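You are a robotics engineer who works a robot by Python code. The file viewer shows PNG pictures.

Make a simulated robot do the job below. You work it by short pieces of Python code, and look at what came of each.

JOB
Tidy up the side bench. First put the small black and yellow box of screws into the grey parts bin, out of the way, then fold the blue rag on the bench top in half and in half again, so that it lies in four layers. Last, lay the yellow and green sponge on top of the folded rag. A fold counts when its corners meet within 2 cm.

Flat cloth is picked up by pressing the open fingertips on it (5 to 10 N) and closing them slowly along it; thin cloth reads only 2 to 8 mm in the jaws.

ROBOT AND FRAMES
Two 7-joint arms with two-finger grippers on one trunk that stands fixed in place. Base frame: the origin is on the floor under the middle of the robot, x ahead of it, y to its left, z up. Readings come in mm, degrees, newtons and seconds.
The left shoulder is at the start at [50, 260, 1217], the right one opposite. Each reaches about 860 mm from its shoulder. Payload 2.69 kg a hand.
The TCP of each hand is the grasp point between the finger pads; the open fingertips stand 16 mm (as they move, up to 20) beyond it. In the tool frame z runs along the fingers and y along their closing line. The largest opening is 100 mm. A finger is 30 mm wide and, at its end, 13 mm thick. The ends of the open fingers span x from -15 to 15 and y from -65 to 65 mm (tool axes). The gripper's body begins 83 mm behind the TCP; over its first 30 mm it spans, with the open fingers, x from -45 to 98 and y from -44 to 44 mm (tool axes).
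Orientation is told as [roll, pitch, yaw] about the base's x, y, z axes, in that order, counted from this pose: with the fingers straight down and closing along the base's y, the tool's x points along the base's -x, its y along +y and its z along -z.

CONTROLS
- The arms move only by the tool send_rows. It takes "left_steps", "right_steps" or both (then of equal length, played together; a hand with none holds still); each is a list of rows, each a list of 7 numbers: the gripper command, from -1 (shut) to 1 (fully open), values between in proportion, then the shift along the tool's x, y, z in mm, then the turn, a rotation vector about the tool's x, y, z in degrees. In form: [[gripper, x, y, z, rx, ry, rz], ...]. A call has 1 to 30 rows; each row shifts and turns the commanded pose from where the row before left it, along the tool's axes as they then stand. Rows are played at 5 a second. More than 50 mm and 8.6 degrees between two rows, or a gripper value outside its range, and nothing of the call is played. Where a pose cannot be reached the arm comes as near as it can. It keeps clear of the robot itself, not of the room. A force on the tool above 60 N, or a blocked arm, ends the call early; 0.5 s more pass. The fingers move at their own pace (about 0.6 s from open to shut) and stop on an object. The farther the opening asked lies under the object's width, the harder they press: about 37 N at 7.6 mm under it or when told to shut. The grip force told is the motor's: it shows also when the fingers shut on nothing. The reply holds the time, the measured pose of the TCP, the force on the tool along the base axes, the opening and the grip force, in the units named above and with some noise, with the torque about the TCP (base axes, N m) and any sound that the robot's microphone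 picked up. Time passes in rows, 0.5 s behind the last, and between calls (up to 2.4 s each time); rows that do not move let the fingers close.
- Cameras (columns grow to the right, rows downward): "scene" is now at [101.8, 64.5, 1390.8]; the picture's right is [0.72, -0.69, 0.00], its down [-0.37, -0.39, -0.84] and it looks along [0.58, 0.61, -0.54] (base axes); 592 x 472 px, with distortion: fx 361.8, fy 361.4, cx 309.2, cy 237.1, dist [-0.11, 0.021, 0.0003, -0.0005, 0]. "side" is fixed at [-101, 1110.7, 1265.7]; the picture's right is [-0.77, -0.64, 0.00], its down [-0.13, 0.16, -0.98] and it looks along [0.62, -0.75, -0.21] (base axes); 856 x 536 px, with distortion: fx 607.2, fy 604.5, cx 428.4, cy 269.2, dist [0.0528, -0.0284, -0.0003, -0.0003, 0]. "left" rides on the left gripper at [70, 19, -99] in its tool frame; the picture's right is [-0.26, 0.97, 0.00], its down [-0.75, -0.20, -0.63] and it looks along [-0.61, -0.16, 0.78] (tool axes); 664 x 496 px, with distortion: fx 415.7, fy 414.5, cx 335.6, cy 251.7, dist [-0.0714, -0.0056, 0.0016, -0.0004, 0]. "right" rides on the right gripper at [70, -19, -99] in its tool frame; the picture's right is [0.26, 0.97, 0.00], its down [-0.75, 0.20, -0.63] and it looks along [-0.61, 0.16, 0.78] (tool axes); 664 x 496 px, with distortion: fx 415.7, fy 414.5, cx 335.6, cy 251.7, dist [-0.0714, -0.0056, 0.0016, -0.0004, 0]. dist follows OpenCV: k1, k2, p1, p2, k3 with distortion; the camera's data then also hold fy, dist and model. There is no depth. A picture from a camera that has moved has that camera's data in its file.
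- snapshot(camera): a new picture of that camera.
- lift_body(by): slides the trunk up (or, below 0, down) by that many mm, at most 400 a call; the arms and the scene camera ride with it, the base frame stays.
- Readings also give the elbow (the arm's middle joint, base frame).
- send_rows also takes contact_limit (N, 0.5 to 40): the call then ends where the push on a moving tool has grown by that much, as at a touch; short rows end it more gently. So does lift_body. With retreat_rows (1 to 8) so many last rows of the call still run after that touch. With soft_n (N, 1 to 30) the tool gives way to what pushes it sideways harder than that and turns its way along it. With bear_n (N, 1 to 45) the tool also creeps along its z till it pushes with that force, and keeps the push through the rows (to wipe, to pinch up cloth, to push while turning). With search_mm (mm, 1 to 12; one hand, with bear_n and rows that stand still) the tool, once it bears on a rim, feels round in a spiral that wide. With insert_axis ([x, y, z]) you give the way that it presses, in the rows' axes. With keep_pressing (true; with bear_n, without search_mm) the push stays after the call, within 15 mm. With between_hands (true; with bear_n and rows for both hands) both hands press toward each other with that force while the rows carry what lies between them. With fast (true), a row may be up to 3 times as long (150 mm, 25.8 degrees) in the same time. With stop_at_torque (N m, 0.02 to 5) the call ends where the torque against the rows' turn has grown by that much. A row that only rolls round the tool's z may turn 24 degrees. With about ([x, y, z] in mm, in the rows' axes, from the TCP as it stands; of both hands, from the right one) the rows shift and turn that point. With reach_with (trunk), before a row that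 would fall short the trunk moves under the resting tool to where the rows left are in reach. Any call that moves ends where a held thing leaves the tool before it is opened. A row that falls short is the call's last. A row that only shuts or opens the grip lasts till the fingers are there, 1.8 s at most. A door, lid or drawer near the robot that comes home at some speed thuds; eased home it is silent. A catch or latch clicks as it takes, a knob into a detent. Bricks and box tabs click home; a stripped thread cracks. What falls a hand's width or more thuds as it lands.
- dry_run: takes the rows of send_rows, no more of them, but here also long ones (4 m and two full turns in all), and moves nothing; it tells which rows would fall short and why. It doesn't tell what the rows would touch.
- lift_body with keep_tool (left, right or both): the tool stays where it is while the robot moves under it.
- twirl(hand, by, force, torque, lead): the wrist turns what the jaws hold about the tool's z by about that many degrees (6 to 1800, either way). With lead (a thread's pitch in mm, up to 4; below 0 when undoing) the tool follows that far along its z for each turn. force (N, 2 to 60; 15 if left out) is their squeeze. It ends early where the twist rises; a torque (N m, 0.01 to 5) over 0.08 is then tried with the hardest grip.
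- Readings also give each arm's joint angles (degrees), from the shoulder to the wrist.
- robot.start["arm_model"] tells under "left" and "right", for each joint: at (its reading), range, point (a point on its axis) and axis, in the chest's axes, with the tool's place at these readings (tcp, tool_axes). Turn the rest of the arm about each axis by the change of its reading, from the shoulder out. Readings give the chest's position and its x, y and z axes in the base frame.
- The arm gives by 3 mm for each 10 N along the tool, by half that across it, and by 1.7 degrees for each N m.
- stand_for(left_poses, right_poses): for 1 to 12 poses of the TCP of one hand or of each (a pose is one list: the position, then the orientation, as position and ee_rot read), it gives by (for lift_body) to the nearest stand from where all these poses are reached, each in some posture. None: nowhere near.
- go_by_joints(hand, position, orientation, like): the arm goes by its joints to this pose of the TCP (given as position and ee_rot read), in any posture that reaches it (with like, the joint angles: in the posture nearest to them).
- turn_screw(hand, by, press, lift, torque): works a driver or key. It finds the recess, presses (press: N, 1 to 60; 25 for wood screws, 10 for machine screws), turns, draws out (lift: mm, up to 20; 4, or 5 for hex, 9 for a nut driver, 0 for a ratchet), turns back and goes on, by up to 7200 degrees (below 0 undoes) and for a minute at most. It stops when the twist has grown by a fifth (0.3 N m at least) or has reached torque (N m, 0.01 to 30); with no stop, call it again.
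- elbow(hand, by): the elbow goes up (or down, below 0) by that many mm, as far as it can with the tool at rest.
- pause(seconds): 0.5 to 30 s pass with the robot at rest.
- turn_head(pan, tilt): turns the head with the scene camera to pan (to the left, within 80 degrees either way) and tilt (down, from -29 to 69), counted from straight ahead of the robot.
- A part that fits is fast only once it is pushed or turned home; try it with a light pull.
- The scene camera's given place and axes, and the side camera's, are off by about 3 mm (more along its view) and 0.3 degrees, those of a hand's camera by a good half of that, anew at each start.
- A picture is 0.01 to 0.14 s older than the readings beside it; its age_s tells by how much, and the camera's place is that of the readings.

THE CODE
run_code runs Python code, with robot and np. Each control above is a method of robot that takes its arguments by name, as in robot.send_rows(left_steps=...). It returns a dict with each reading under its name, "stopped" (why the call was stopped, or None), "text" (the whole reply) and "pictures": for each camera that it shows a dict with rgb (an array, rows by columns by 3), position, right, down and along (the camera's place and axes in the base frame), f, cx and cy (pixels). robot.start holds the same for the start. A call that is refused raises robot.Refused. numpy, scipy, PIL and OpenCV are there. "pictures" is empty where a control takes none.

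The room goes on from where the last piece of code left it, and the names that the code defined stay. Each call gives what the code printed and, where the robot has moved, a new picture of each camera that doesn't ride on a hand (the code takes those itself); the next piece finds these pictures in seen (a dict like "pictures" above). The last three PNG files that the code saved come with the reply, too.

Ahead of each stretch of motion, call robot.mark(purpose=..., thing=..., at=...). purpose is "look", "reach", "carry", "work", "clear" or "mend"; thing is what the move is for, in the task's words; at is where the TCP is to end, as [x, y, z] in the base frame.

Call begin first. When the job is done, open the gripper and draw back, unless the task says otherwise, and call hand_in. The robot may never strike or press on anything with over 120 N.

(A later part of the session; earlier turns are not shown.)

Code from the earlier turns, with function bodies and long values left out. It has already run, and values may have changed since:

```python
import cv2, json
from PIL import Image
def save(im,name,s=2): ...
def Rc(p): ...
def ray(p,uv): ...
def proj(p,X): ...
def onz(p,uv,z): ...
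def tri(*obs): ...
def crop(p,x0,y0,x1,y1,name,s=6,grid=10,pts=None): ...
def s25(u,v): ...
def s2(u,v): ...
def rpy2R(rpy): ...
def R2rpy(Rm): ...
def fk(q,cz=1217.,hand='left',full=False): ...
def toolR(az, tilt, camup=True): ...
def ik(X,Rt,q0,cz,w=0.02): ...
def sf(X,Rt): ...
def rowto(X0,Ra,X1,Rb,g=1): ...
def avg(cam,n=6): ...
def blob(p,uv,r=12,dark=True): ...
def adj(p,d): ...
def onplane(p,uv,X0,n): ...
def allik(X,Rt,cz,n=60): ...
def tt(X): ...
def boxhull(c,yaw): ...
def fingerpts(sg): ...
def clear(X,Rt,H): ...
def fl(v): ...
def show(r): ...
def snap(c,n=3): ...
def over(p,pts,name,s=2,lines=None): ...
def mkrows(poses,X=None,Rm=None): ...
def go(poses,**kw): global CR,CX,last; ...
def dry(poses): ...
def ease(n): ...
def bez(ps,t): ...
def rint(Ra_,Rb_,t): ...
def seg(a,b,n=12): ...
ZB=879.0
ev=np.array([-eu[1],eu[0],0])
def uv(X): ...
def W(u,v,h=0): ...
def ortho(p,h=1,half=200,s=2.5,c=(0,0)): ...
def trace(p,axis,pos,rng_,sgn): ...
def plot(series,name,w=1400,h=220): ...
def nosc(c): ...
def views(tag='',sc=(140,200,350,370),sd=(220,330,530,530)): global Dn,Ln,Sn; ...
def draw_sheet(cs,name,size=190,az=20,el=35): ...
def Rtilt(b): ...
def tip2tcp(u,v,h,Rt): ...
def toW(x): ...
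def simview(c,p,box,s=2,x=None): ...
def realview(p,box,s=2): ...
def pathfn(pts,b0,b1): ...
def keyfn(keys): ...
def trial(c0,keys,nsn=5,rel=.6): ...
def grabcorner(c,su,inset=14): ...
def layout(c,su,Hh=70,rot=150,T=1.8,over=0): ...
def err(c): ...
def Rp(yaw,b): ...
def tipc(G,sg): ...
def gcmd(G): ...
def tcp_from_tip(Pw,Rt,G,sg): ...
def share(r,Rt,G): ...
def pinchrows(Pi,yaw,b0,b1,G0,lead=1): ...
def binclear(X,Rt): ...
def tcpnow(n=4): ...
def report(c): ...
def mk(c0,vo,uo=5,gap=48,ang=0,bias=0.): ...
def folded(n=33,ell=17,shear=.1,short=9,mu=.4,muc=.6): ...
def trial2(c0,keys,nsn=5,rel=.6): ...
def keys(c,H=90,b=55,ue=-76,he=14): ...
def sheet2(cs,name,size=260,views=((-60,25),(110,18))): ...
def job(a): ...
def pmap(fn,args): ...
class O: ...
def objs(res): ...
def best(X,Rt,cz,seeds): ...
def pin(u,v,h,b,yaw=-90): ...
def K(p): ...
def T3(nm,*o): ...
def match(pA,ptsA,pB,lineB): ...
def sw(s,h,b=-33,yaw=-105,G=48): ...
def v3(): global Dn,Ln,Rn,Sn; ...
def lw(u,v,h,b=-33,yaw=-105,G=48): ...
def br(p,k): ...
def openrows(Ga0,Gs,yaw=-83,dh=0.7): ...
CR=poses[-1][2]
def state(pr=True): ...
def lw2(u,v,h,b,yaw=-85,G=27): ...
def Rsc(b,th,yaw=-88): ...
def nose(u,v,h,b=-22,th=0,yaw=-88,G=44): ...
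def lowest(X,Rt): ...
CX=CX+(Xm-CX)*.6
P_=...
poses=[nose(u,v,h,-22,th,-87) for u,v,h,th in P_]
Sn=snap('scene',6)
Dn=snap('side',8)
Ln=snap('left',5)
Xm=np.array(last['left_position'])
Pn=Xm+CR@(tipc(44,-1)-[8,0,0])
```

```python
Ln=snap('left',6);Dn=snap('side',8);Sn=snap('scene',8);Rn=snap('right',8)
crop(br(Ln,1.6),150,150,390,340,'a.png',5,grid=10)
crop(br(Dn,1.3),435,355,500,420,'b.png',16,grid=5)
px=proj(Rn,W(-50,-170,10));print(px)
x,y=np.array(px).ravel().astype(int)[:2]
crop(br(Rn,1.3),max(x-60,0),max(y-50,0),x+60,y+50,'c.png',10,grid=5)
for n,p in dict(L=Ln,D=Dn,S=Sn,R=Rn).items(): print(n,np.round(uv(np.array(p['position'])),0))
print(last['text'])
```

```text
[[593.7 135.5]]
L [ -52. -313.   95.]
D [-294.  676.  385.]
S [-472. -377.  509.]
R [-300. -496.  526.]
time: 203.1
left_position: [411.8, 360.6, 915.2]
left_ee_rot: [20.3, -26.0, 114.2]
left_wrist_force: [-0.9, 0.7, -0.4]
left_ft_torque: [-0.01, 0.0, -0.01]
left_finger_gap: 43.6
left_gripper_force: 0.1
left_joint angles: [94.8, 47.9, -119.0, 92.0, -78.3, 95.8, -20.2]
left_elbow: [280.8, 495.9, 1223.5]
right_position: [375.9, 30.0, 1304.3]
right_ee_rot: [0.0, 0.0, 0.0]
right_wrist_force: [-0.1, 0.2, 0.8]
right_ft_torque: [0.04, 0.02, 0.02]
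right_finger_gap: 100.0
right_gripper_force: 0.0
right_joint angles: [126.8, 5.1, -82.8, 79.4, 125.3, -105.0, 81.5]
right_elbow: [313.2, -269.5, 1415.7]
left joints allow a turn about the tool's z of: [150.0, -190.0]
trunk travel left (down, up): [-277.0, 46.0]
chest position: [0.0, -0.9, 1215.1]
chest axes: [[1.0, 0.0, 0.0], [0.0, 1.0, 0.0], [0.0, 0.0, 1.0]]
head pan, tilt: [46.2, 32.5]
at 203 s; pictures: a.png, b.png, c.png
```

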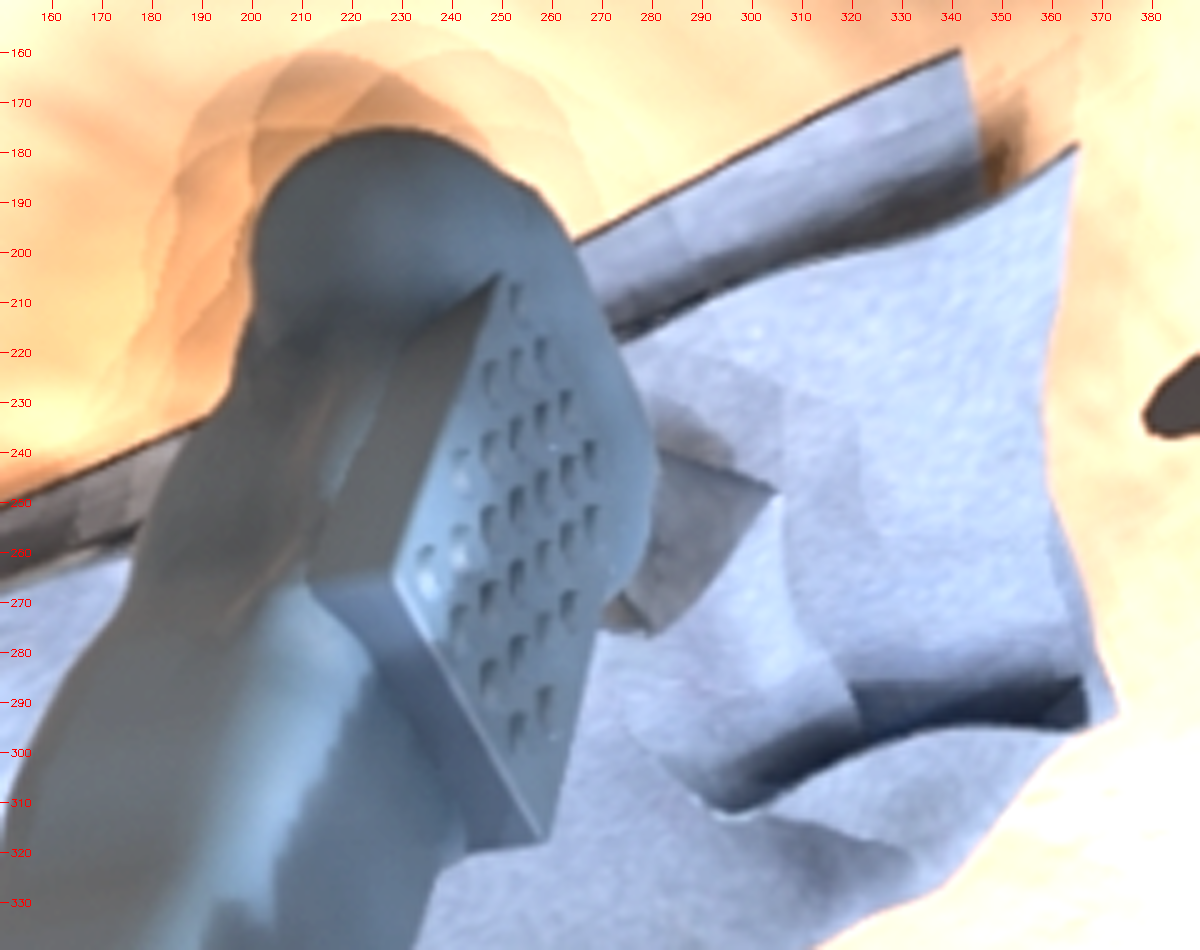

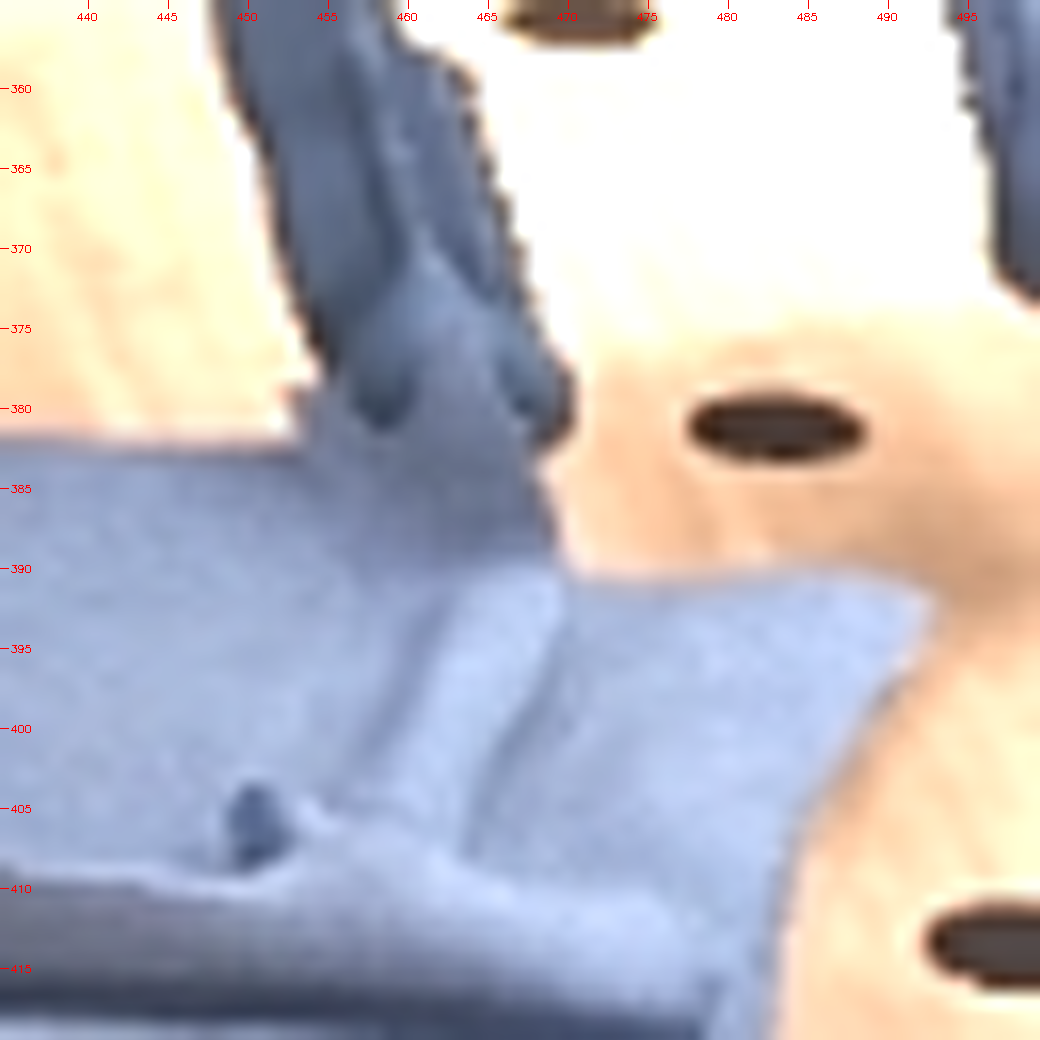

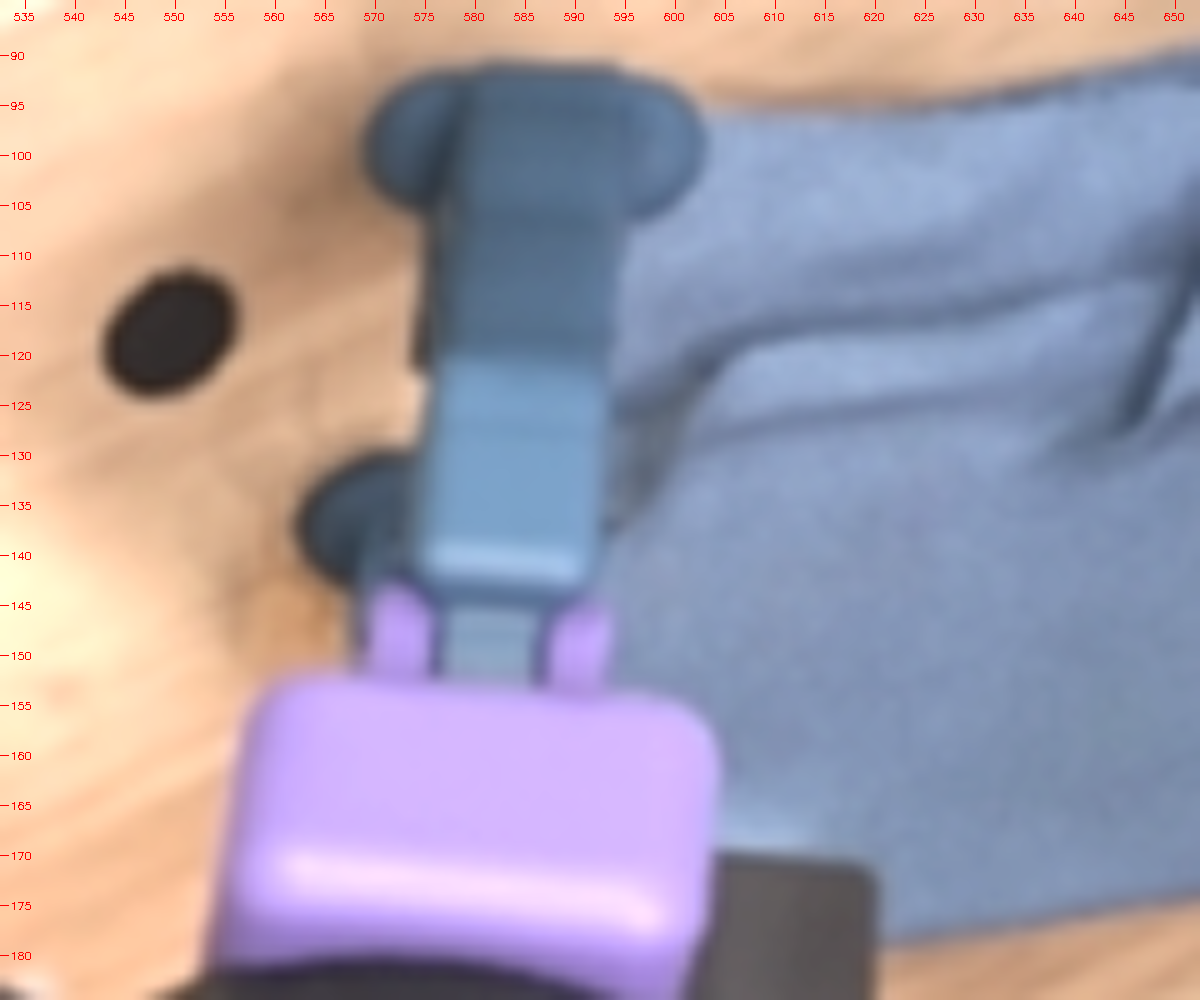

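```python
P=[nose(-54,v,h,-22,26,-87) for v,h in [(-194,21),(-199,21.5),(-205,22.5),(-212,24),(-216,25)]]
robot.mark(purpose='mend',thing='blue rag',at=[float(a) for a in P[-1][1]])
go(P);v3()
```

```text
stopped None; time 204.4; left_position [420.3, 335.8, 920.9]; left_ee_rot [20.3, -26.0, 114.1]; left_wrist_force [-0.3, 0.3, 0.4]; left_ft_torque [0.0, -0.01, -0.01]; left_finger_gap 43.6; left_gripper_force 0.1; left_joint angles [94.5, 44.5, -117.6, 90.4, -76.6, 96.6, -18.4]; left_elbow [296.0, 479.0, 1228.2]; chest position [0.0, -1.0, 1215.1]; ["left joints allow a turn about the tool's z of: [150.0, -190.0]"]
at 204 s; pictures: scene, side, a.png, b.png, c.png
```

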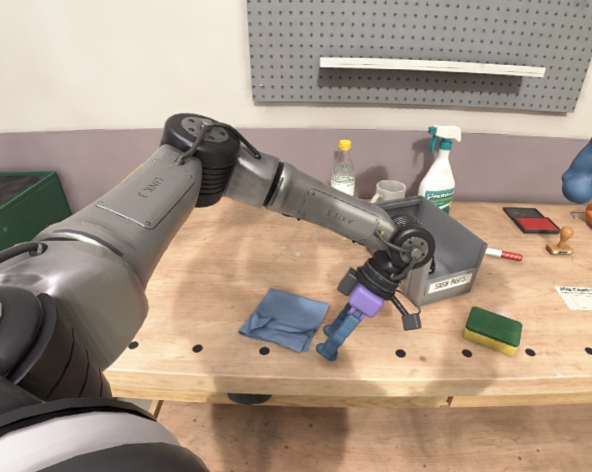

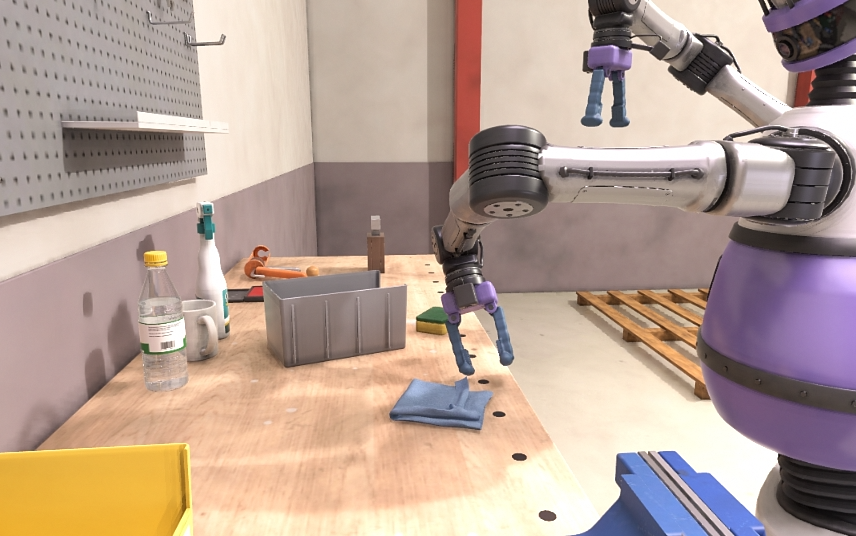

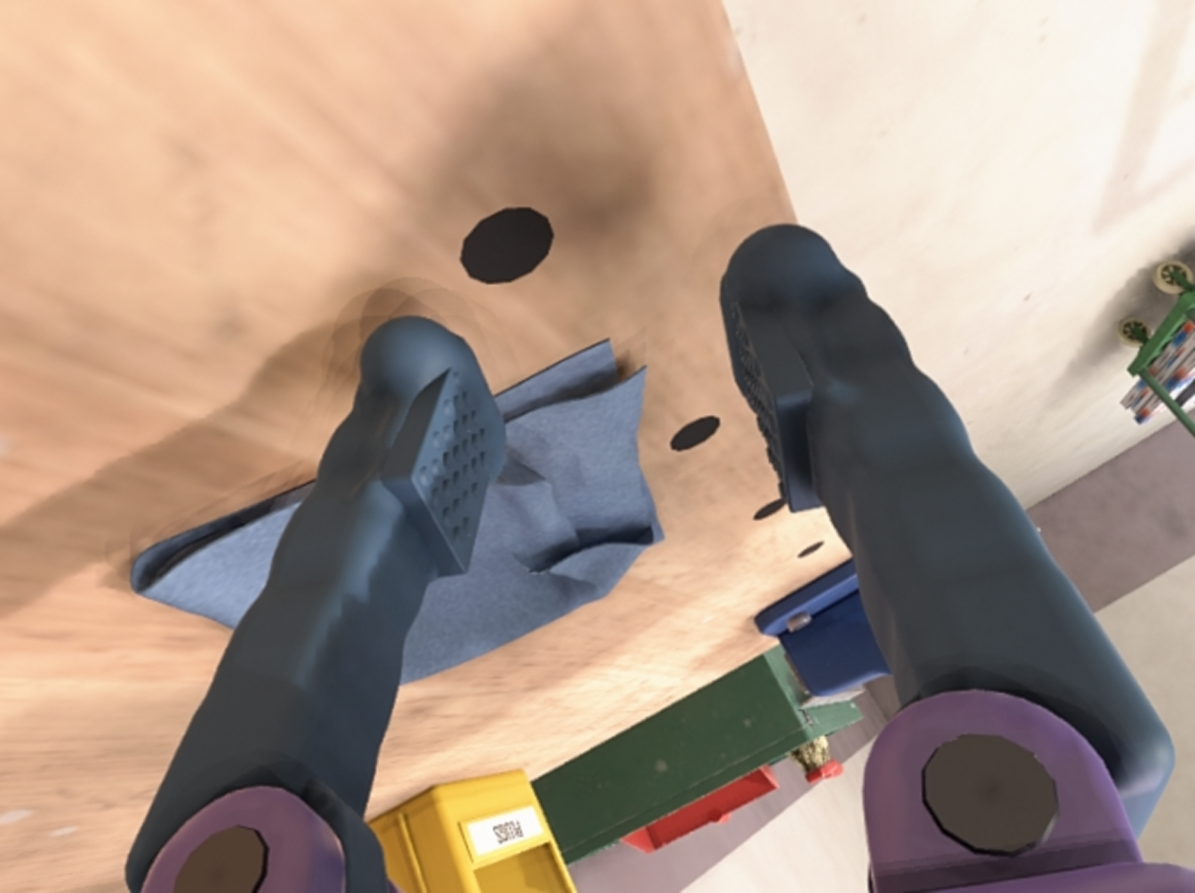

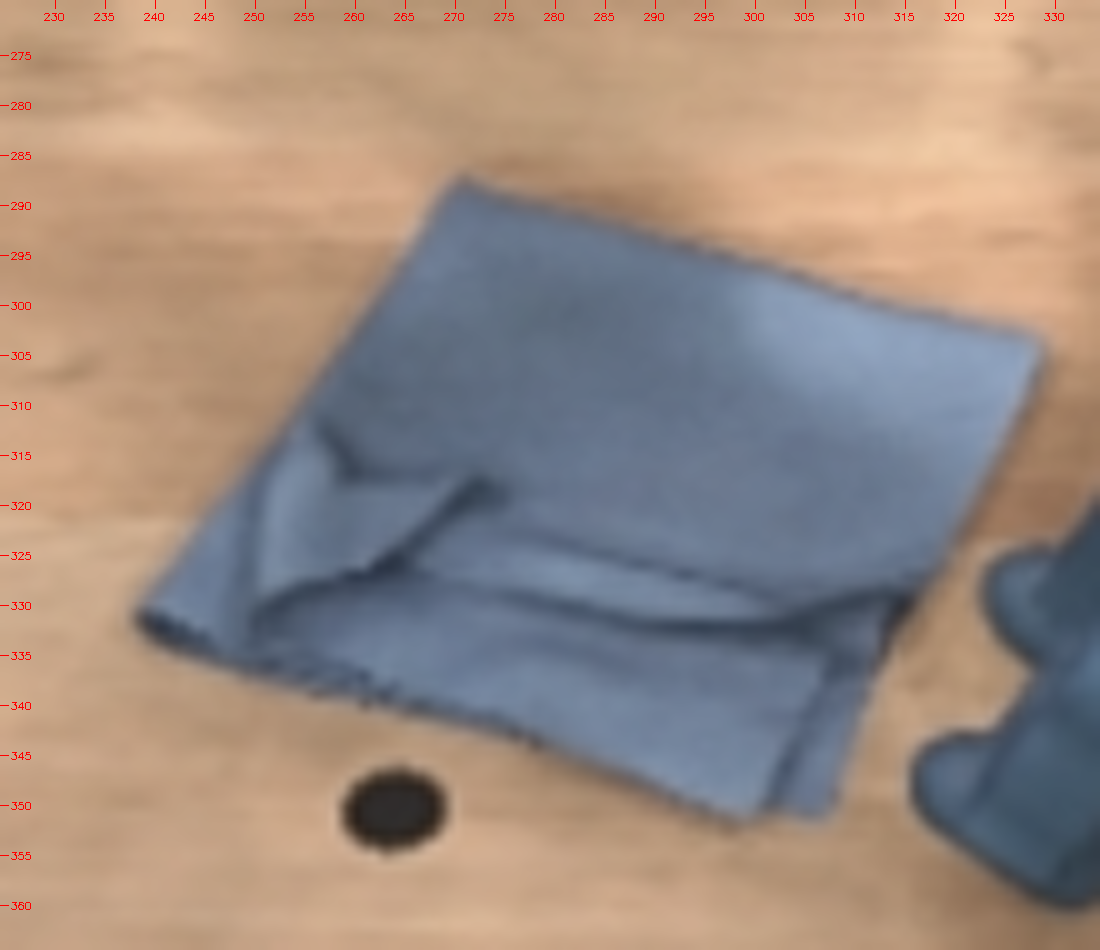

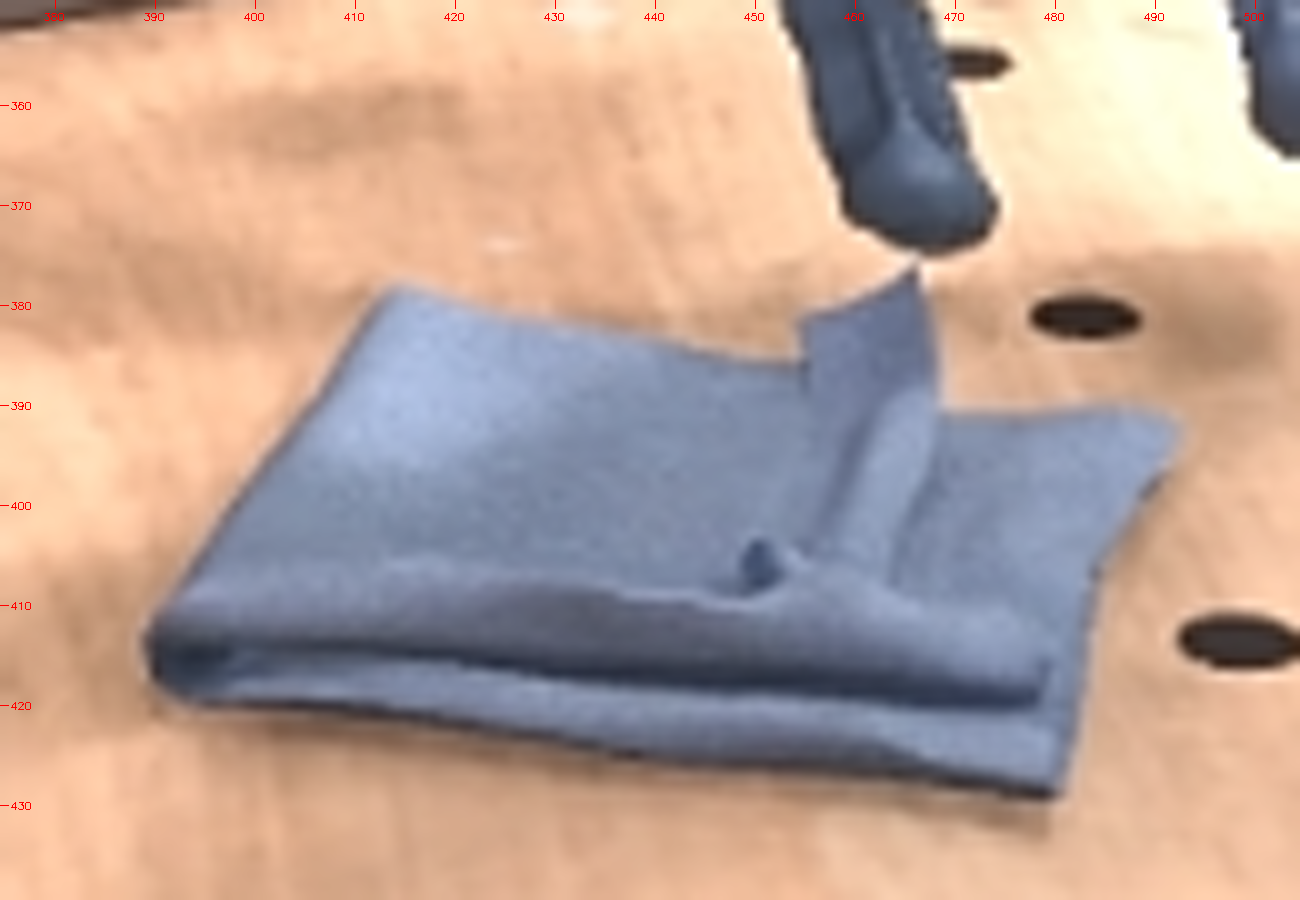

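```python
Ln=snap('left',6);Dn=snap('side',8);Sn=snap('scene',8);Rn=snap('right',8)
crop(br(Ln,1.6),220,170,390,340,'a.png',6,grid=10)
crop(br(Sn,1.4),285,315,330,360,'b.png',22,grid=5)
crop(br(Rn,1.4),550,90,660,170,'c.png',11,grid=5)
```

```text
at 204 s; pictures: a.png, b.png, c.png
```

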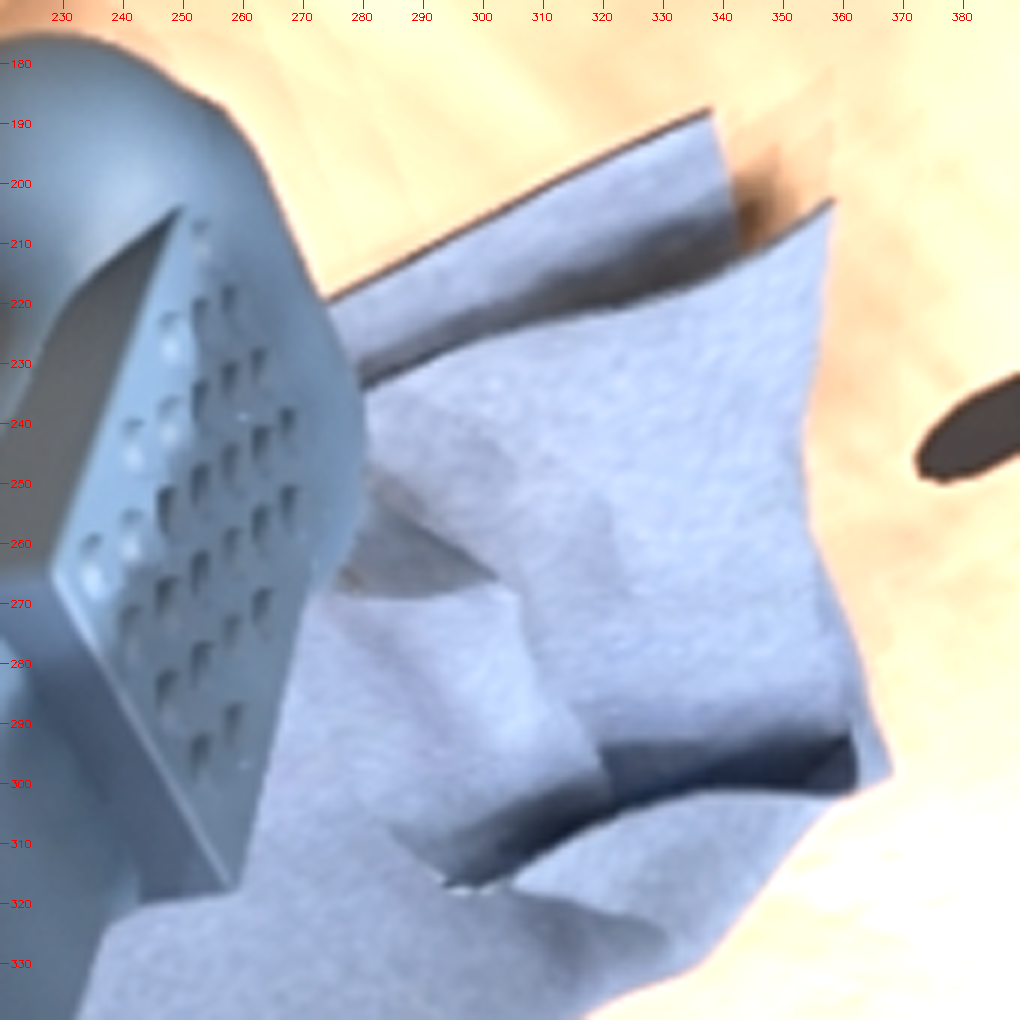

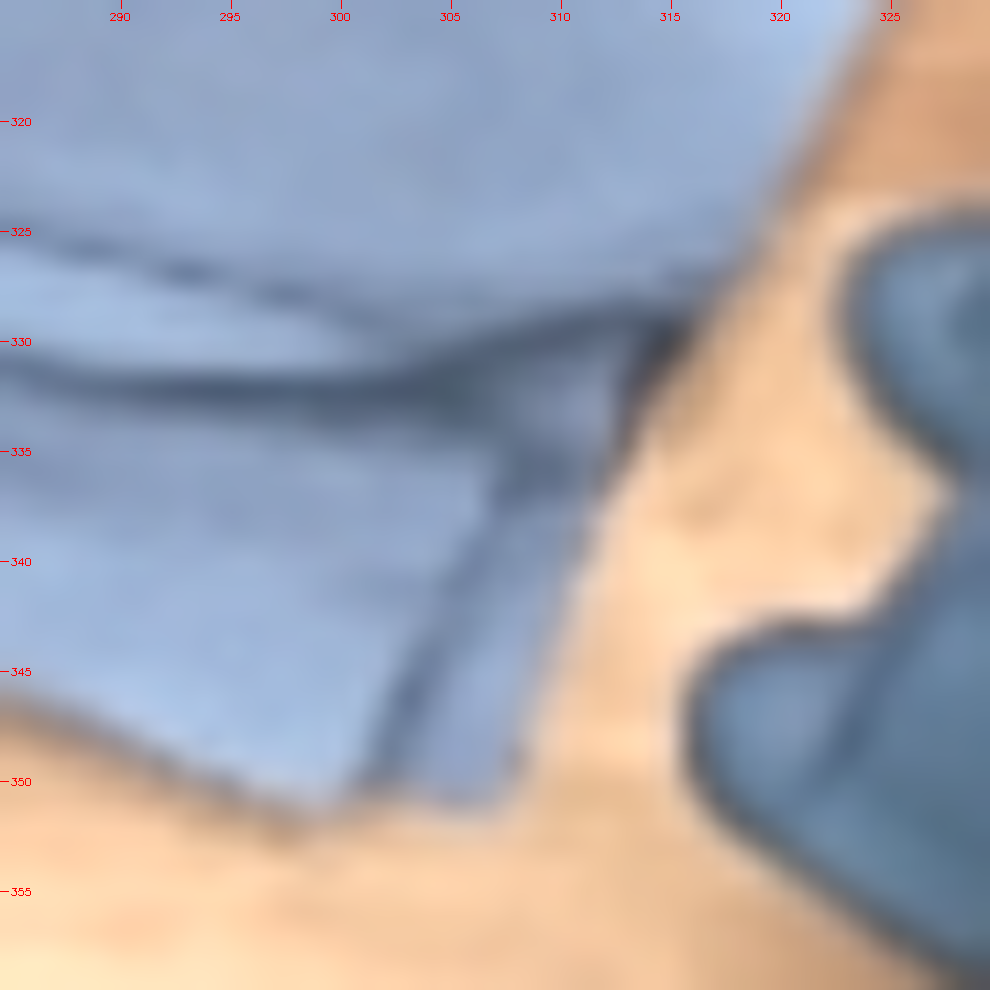

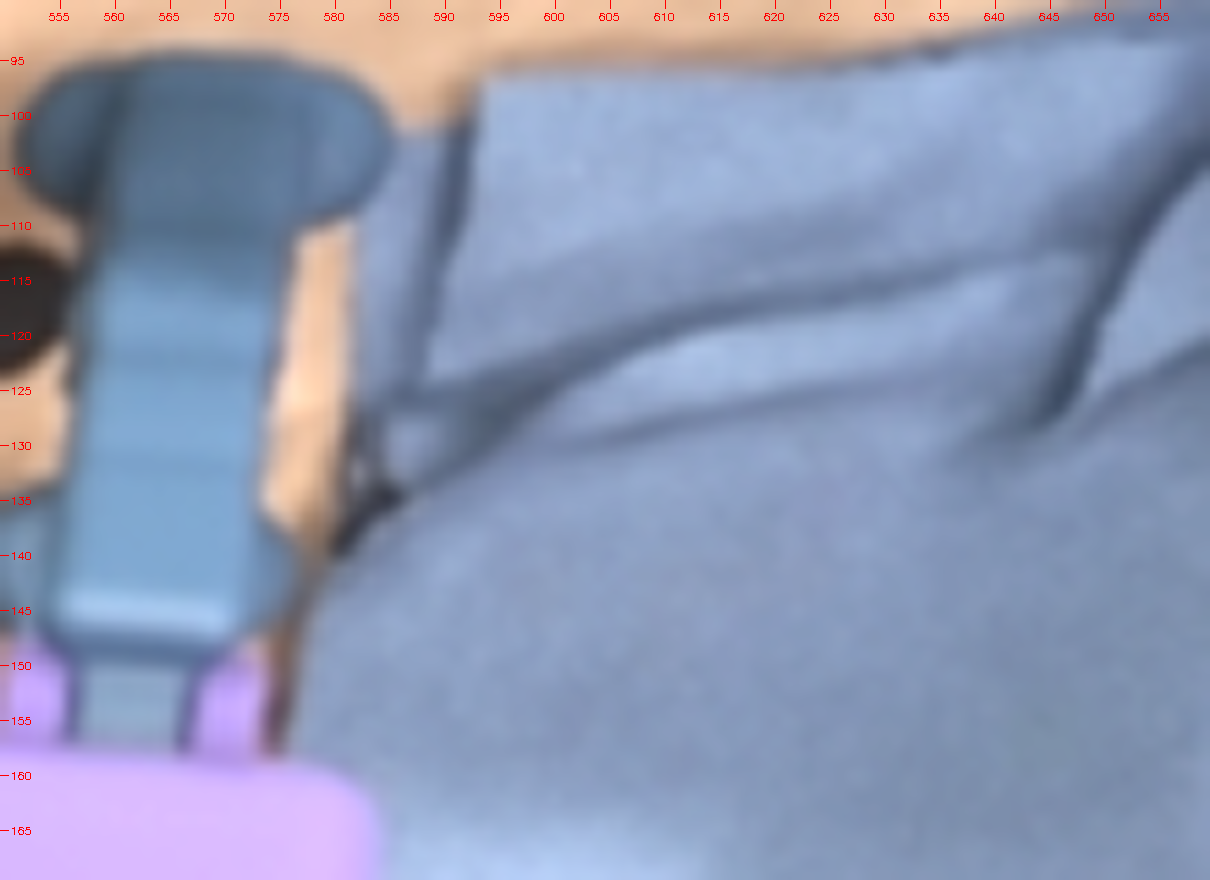

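```python
T3('corner DS',(Dn,(454.3,381.0)),(Sn,(317.3,327.5)))
T3('corner DR',(Dn,(454.3,381.0)),(Rn,(580,141)))
T3('ridge DS',(Dn,(466.2,375.8)),(Sn,(312.5,328.8)))
T3('ridge DR',(Dn,(466.2,375.8)),(Rn,(586,135)))
T3('crease',(Sn,(307.5,335.5)),(Rn,(587,127)))
T3('junction',(Dn,(468.5,389)),(Ln,(303,266)),(Sn,(301,332)),(Rn,(603,121.5)))
T3('Ftop',(Dn,(493,392.3)),(Ln,(358.8,202.8)),(Rn,(593.5,96)))
T3('Nlow',(Ln,(338,187.3)),(Sn,(307.5,352)))
for nm,p,px in [('edge1',Rn,(600,130)),('edge2',Rn,(620,126)),('edge3',Rn,(637,123.5)),('fold1',Rn,(612,118.5)),('fold2',Rn,(630,115.5)),('fold3',Rn,(645,112.5))]:
    print(nm,np.round(uv(onz(p,px,ZB+5)),1))
for nm,p,px in [('edge1',Sn,(301,329)),('edge2',Sn,(293,326.8)),('edge3',Sn,(280,324)),('fold1',Sn,(293,332)),('fold2',Sn,(280,330))]:
    print(nm,np.round(uv(onz(p,px,ZB+5)),1))
Image.fromarray(ortho(br(Rn,1.3),5,90,5,(-45,-125))).save('a.png')
Image.fromarray(ortho(br(Sn,1.3),5,90,5,(-45,-125))).save('b.png')
Image.fromarray(ortho(br(Dn,1.3),5,90,5,(-45,-125))).save('c.png')
```

```text
corner DS [ -40.9 -188.8   11.4] [1.9, 1.9]
corner DR [ -41.7 -187.9   12. ] [2.1, 2.1]
ridge DS [ -59.8 -187.3   24. ] [0.8, 0.8]
ridge DR [ -58.3 -189.6   23.7] [0.3, 0.3]
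crease [ -57.9 -176.    -1.7] [0.4, 0.4]
junction [ -69.1 -165.8   13.6] [0.9, 1.5, 2.4, 2.3]
Ftop [-102.9 -182.1    4.8] [0.8, 1.1, 0.6]
Nlow [ -93.8 -193.8   -0.1] [0.1, 0.1]
edge1 [ -55.2 -160.     5. ]
edge2 [ -59.4 -132.8    5. ]
edge3 [ -61.8 -109.1    5. ]
fold1 [ -70.9 -147.5    5. ]
fold2 [ -73.8 -123.     5. ]
fold3 [ -77.1 -102.6    5. ]
edge1 [ -54.7 -161.2    5. ]
edge2 [ -56.4 -145.2    5. ]
edge3 [ -61.  -119.9    5. ]
fold1 [ -67.8 -151.3    5. ]
fold2 [ -74.2 -127.4    5. ]
at 204 s; pictures: a.png, b.png, c.png
```

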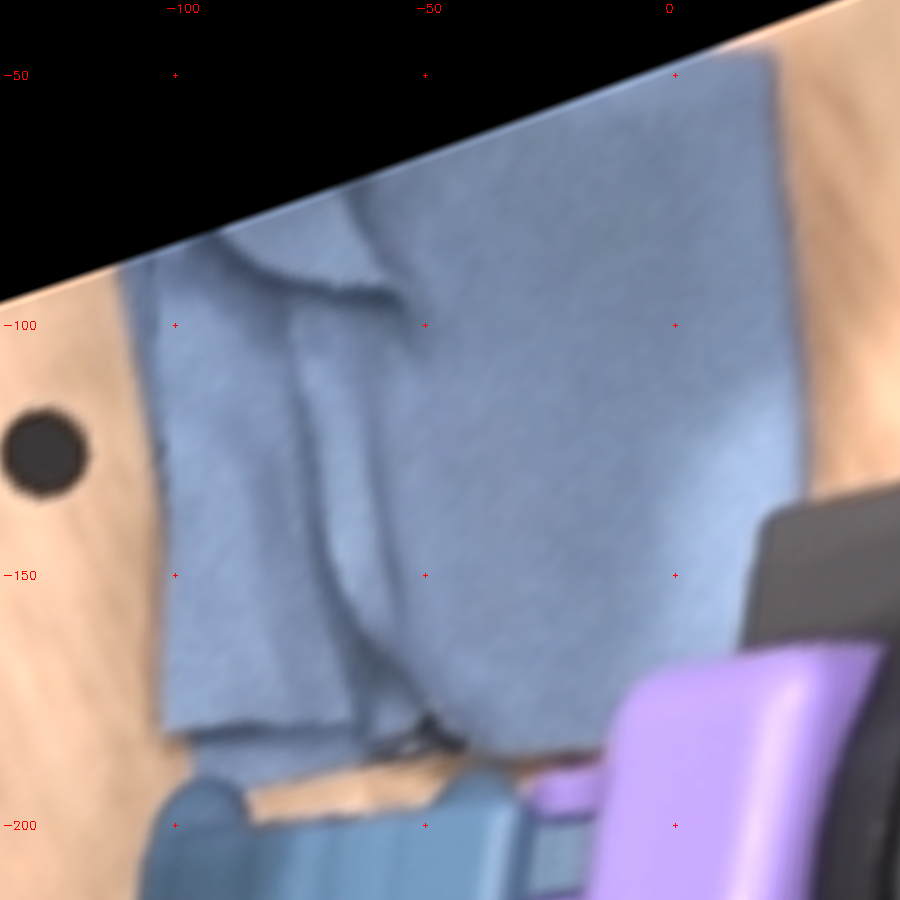

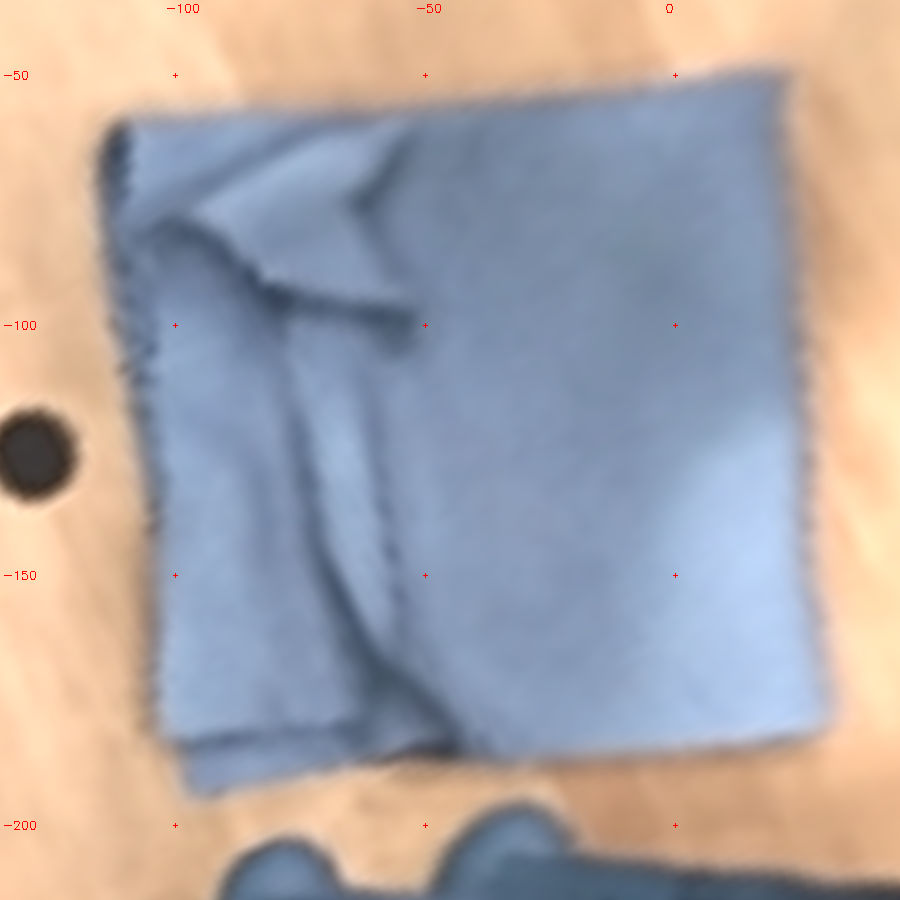

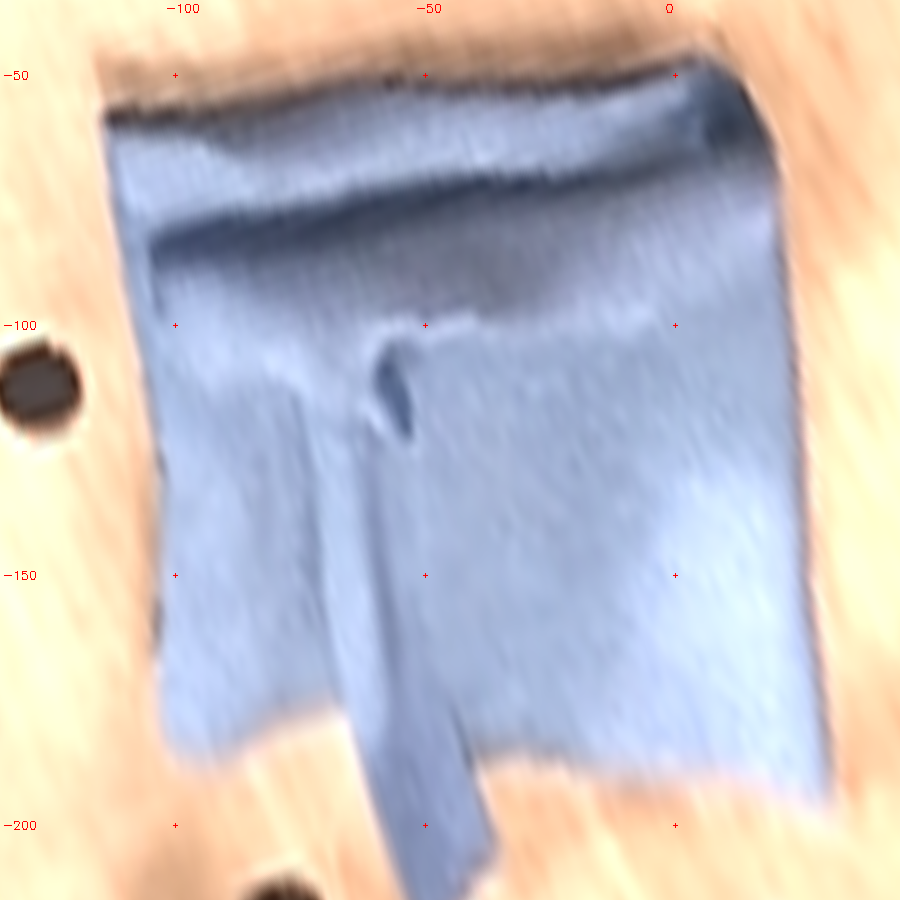

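```python
P=[nose(u,v,h,b,th,-88) for u,v,h,b,th in [(-51,-216,26,-22.5,23.5),(-45,-215,27.5,-23,19),(-38,-212,28,-24,14),(-31,-206,27,-25,9),(-27,-199,24.5,-26,4.5),(-25.5,-193,21,-26,1.5),(-25.5,-190,17,-26,0)]]
dry(P)
print([round(float(binclear(p[1],p[2])),0) for p in P])
robot.mark(purpose='mend',thing='blue rag',at=[float(a) for a in P[-1][1]])
go(P);v3()
def nosem(G=44):
    Rt=rpy2R(last['left_ee_rot']);X=np.array(last['left_position']);return np.round(uv(X+Rt@(tipc(G,-1)-np.array([8,0,0]))),1)
print(nosem())
```

```text
every row is in reach
[64.0, 67.0, 70.0, 76.0, 85.0, 94.0, 98.0]
stopped None; time 206.3; left_position [435.6, 379.9, 922.2]; left_ee_rot [25.9, -0.2, 112.3]; left_wrist_force [-0.1, -0.8, 0.5]; left_ft_torque [0.0, 0.0, 0.0]; left_finger_gap 43.6; left_gripper_force 0.0; left_joint angles [90.7, 58.2, -110.0, 85.1, -68.8, 88.7, -44.6]; left_elbow [241.4, 531.3, 1212.6]; chest position [0.1, -0.9, 1215.1]; ["left joints allow a turn about the tool's z of: [130.0, -220.0]"]
[ -26.1 -189.    19.4]
at 206 s; pictures: scene, side, a.png, b.png, c.png
```

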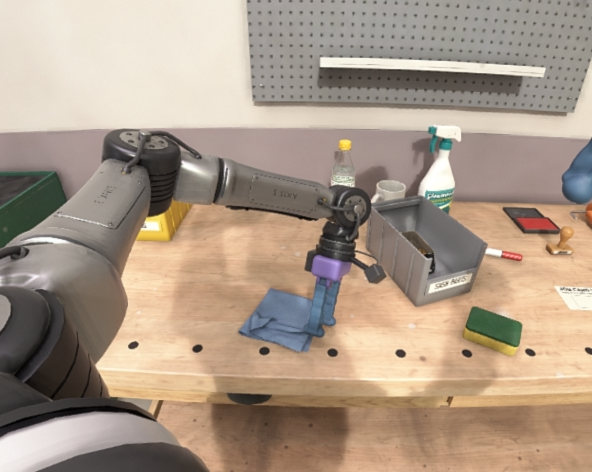

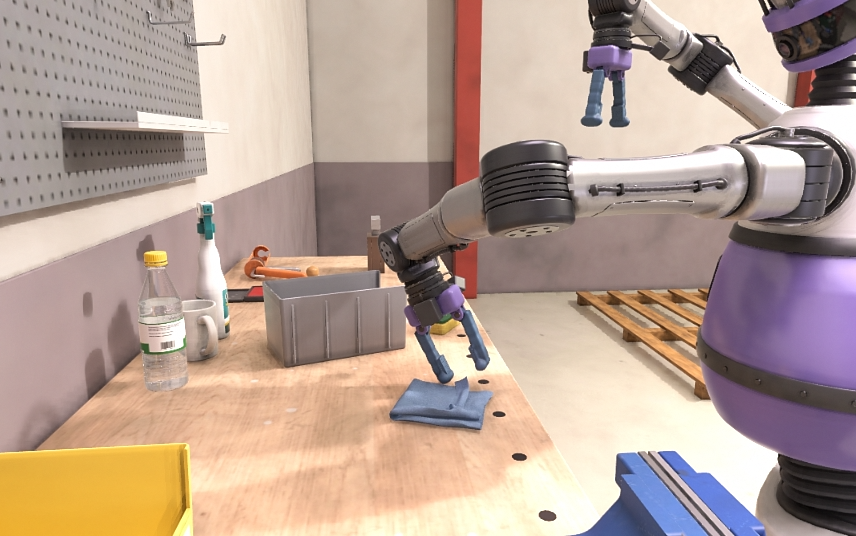

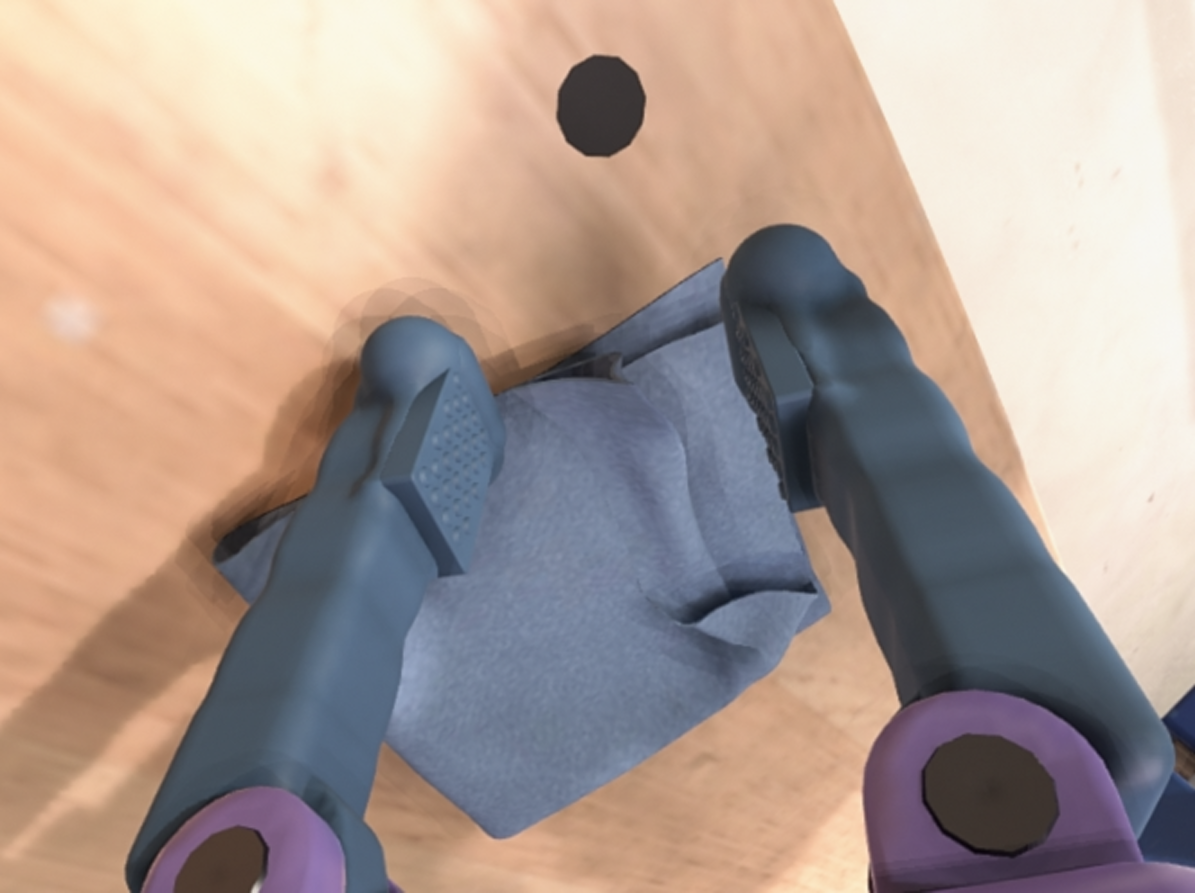

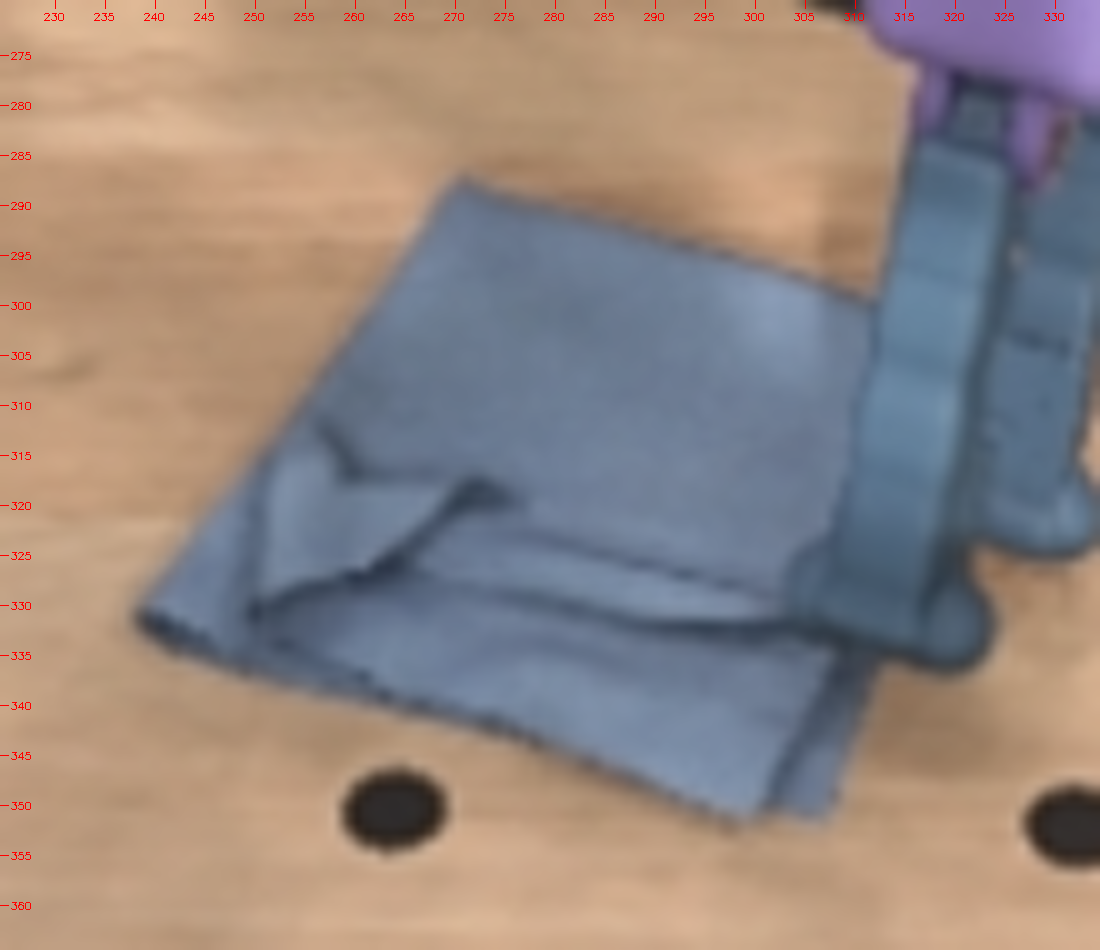

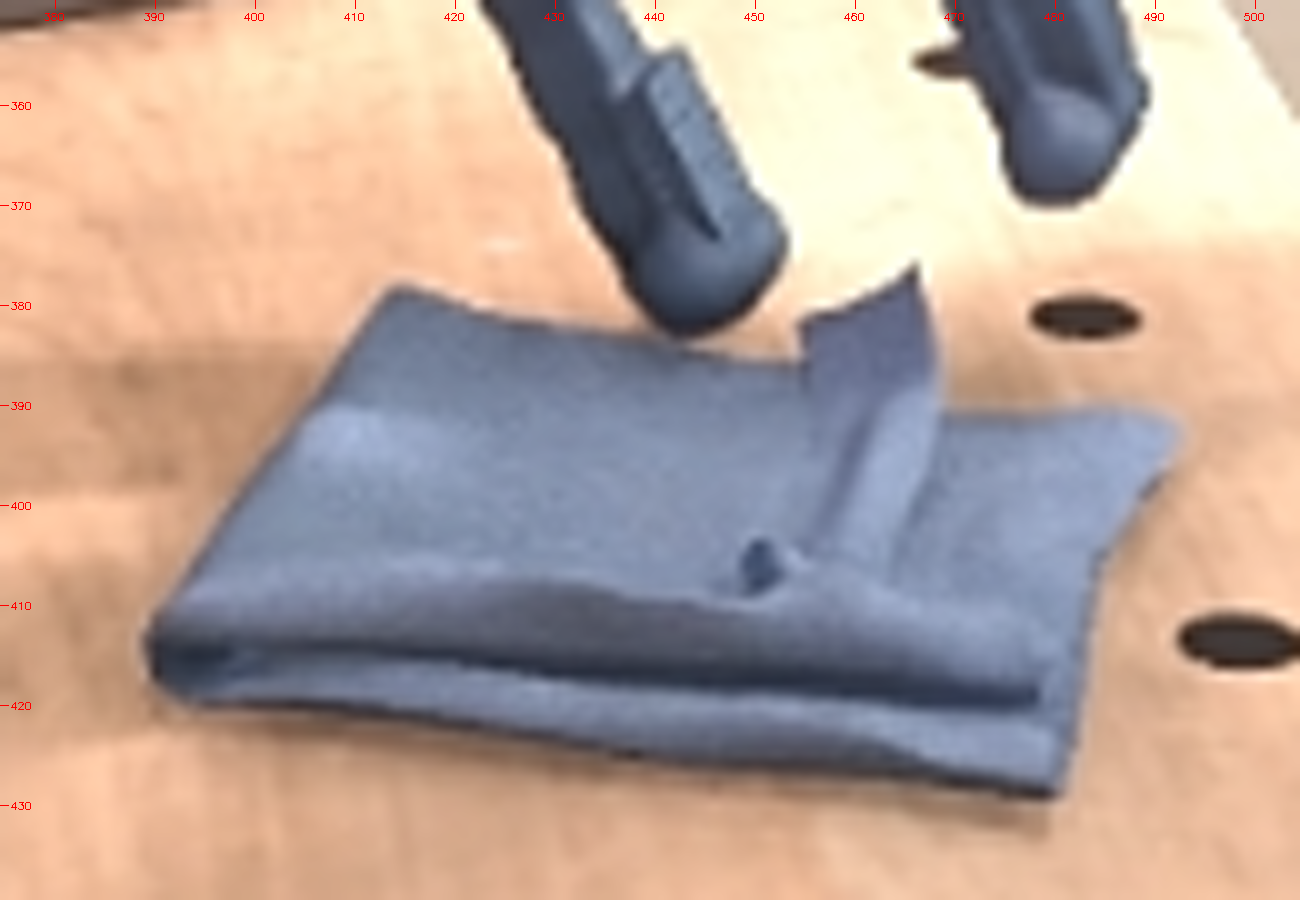

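```python
Ln=snap('left',8)
pts=[np.array(proj(Ln,W(*a))).ravel() for a in [(-41,-188.5,11.7),(-59,-188.5,24),(-62,-180,3),(-69,-165.8,13.6),(-55,-160,6),(-59,-133,6)]]
print(np.round(pts,1))
crop(br(Ln,1.5),260,170,400,290,'a.png',8,grid=10)
crop(br(Ln,1.5),260,170,440,370,'b.png',5,grid=10,pts=pts)
g=cv2.cvtColor(Ln['rgb'],cv2.COLOR_RGB2GRAY).astype(float)
q=dict(Ln);q['rgb']=np.repeat(np.clip((g-80)*4,0,255).astype(np.uint8)[...,None],3,2)
crop(q,260,170,440,370,'c.png',5,grid=10)
```

```text
[[292.7 219.2]
 [351.3 212.6]
 [338.4 205.4]
 [372.6 237.7]
 [337.6 254.3]
 [358.4 294.7]]
at 206 s; pictures: a.png, b.png, c.png
```

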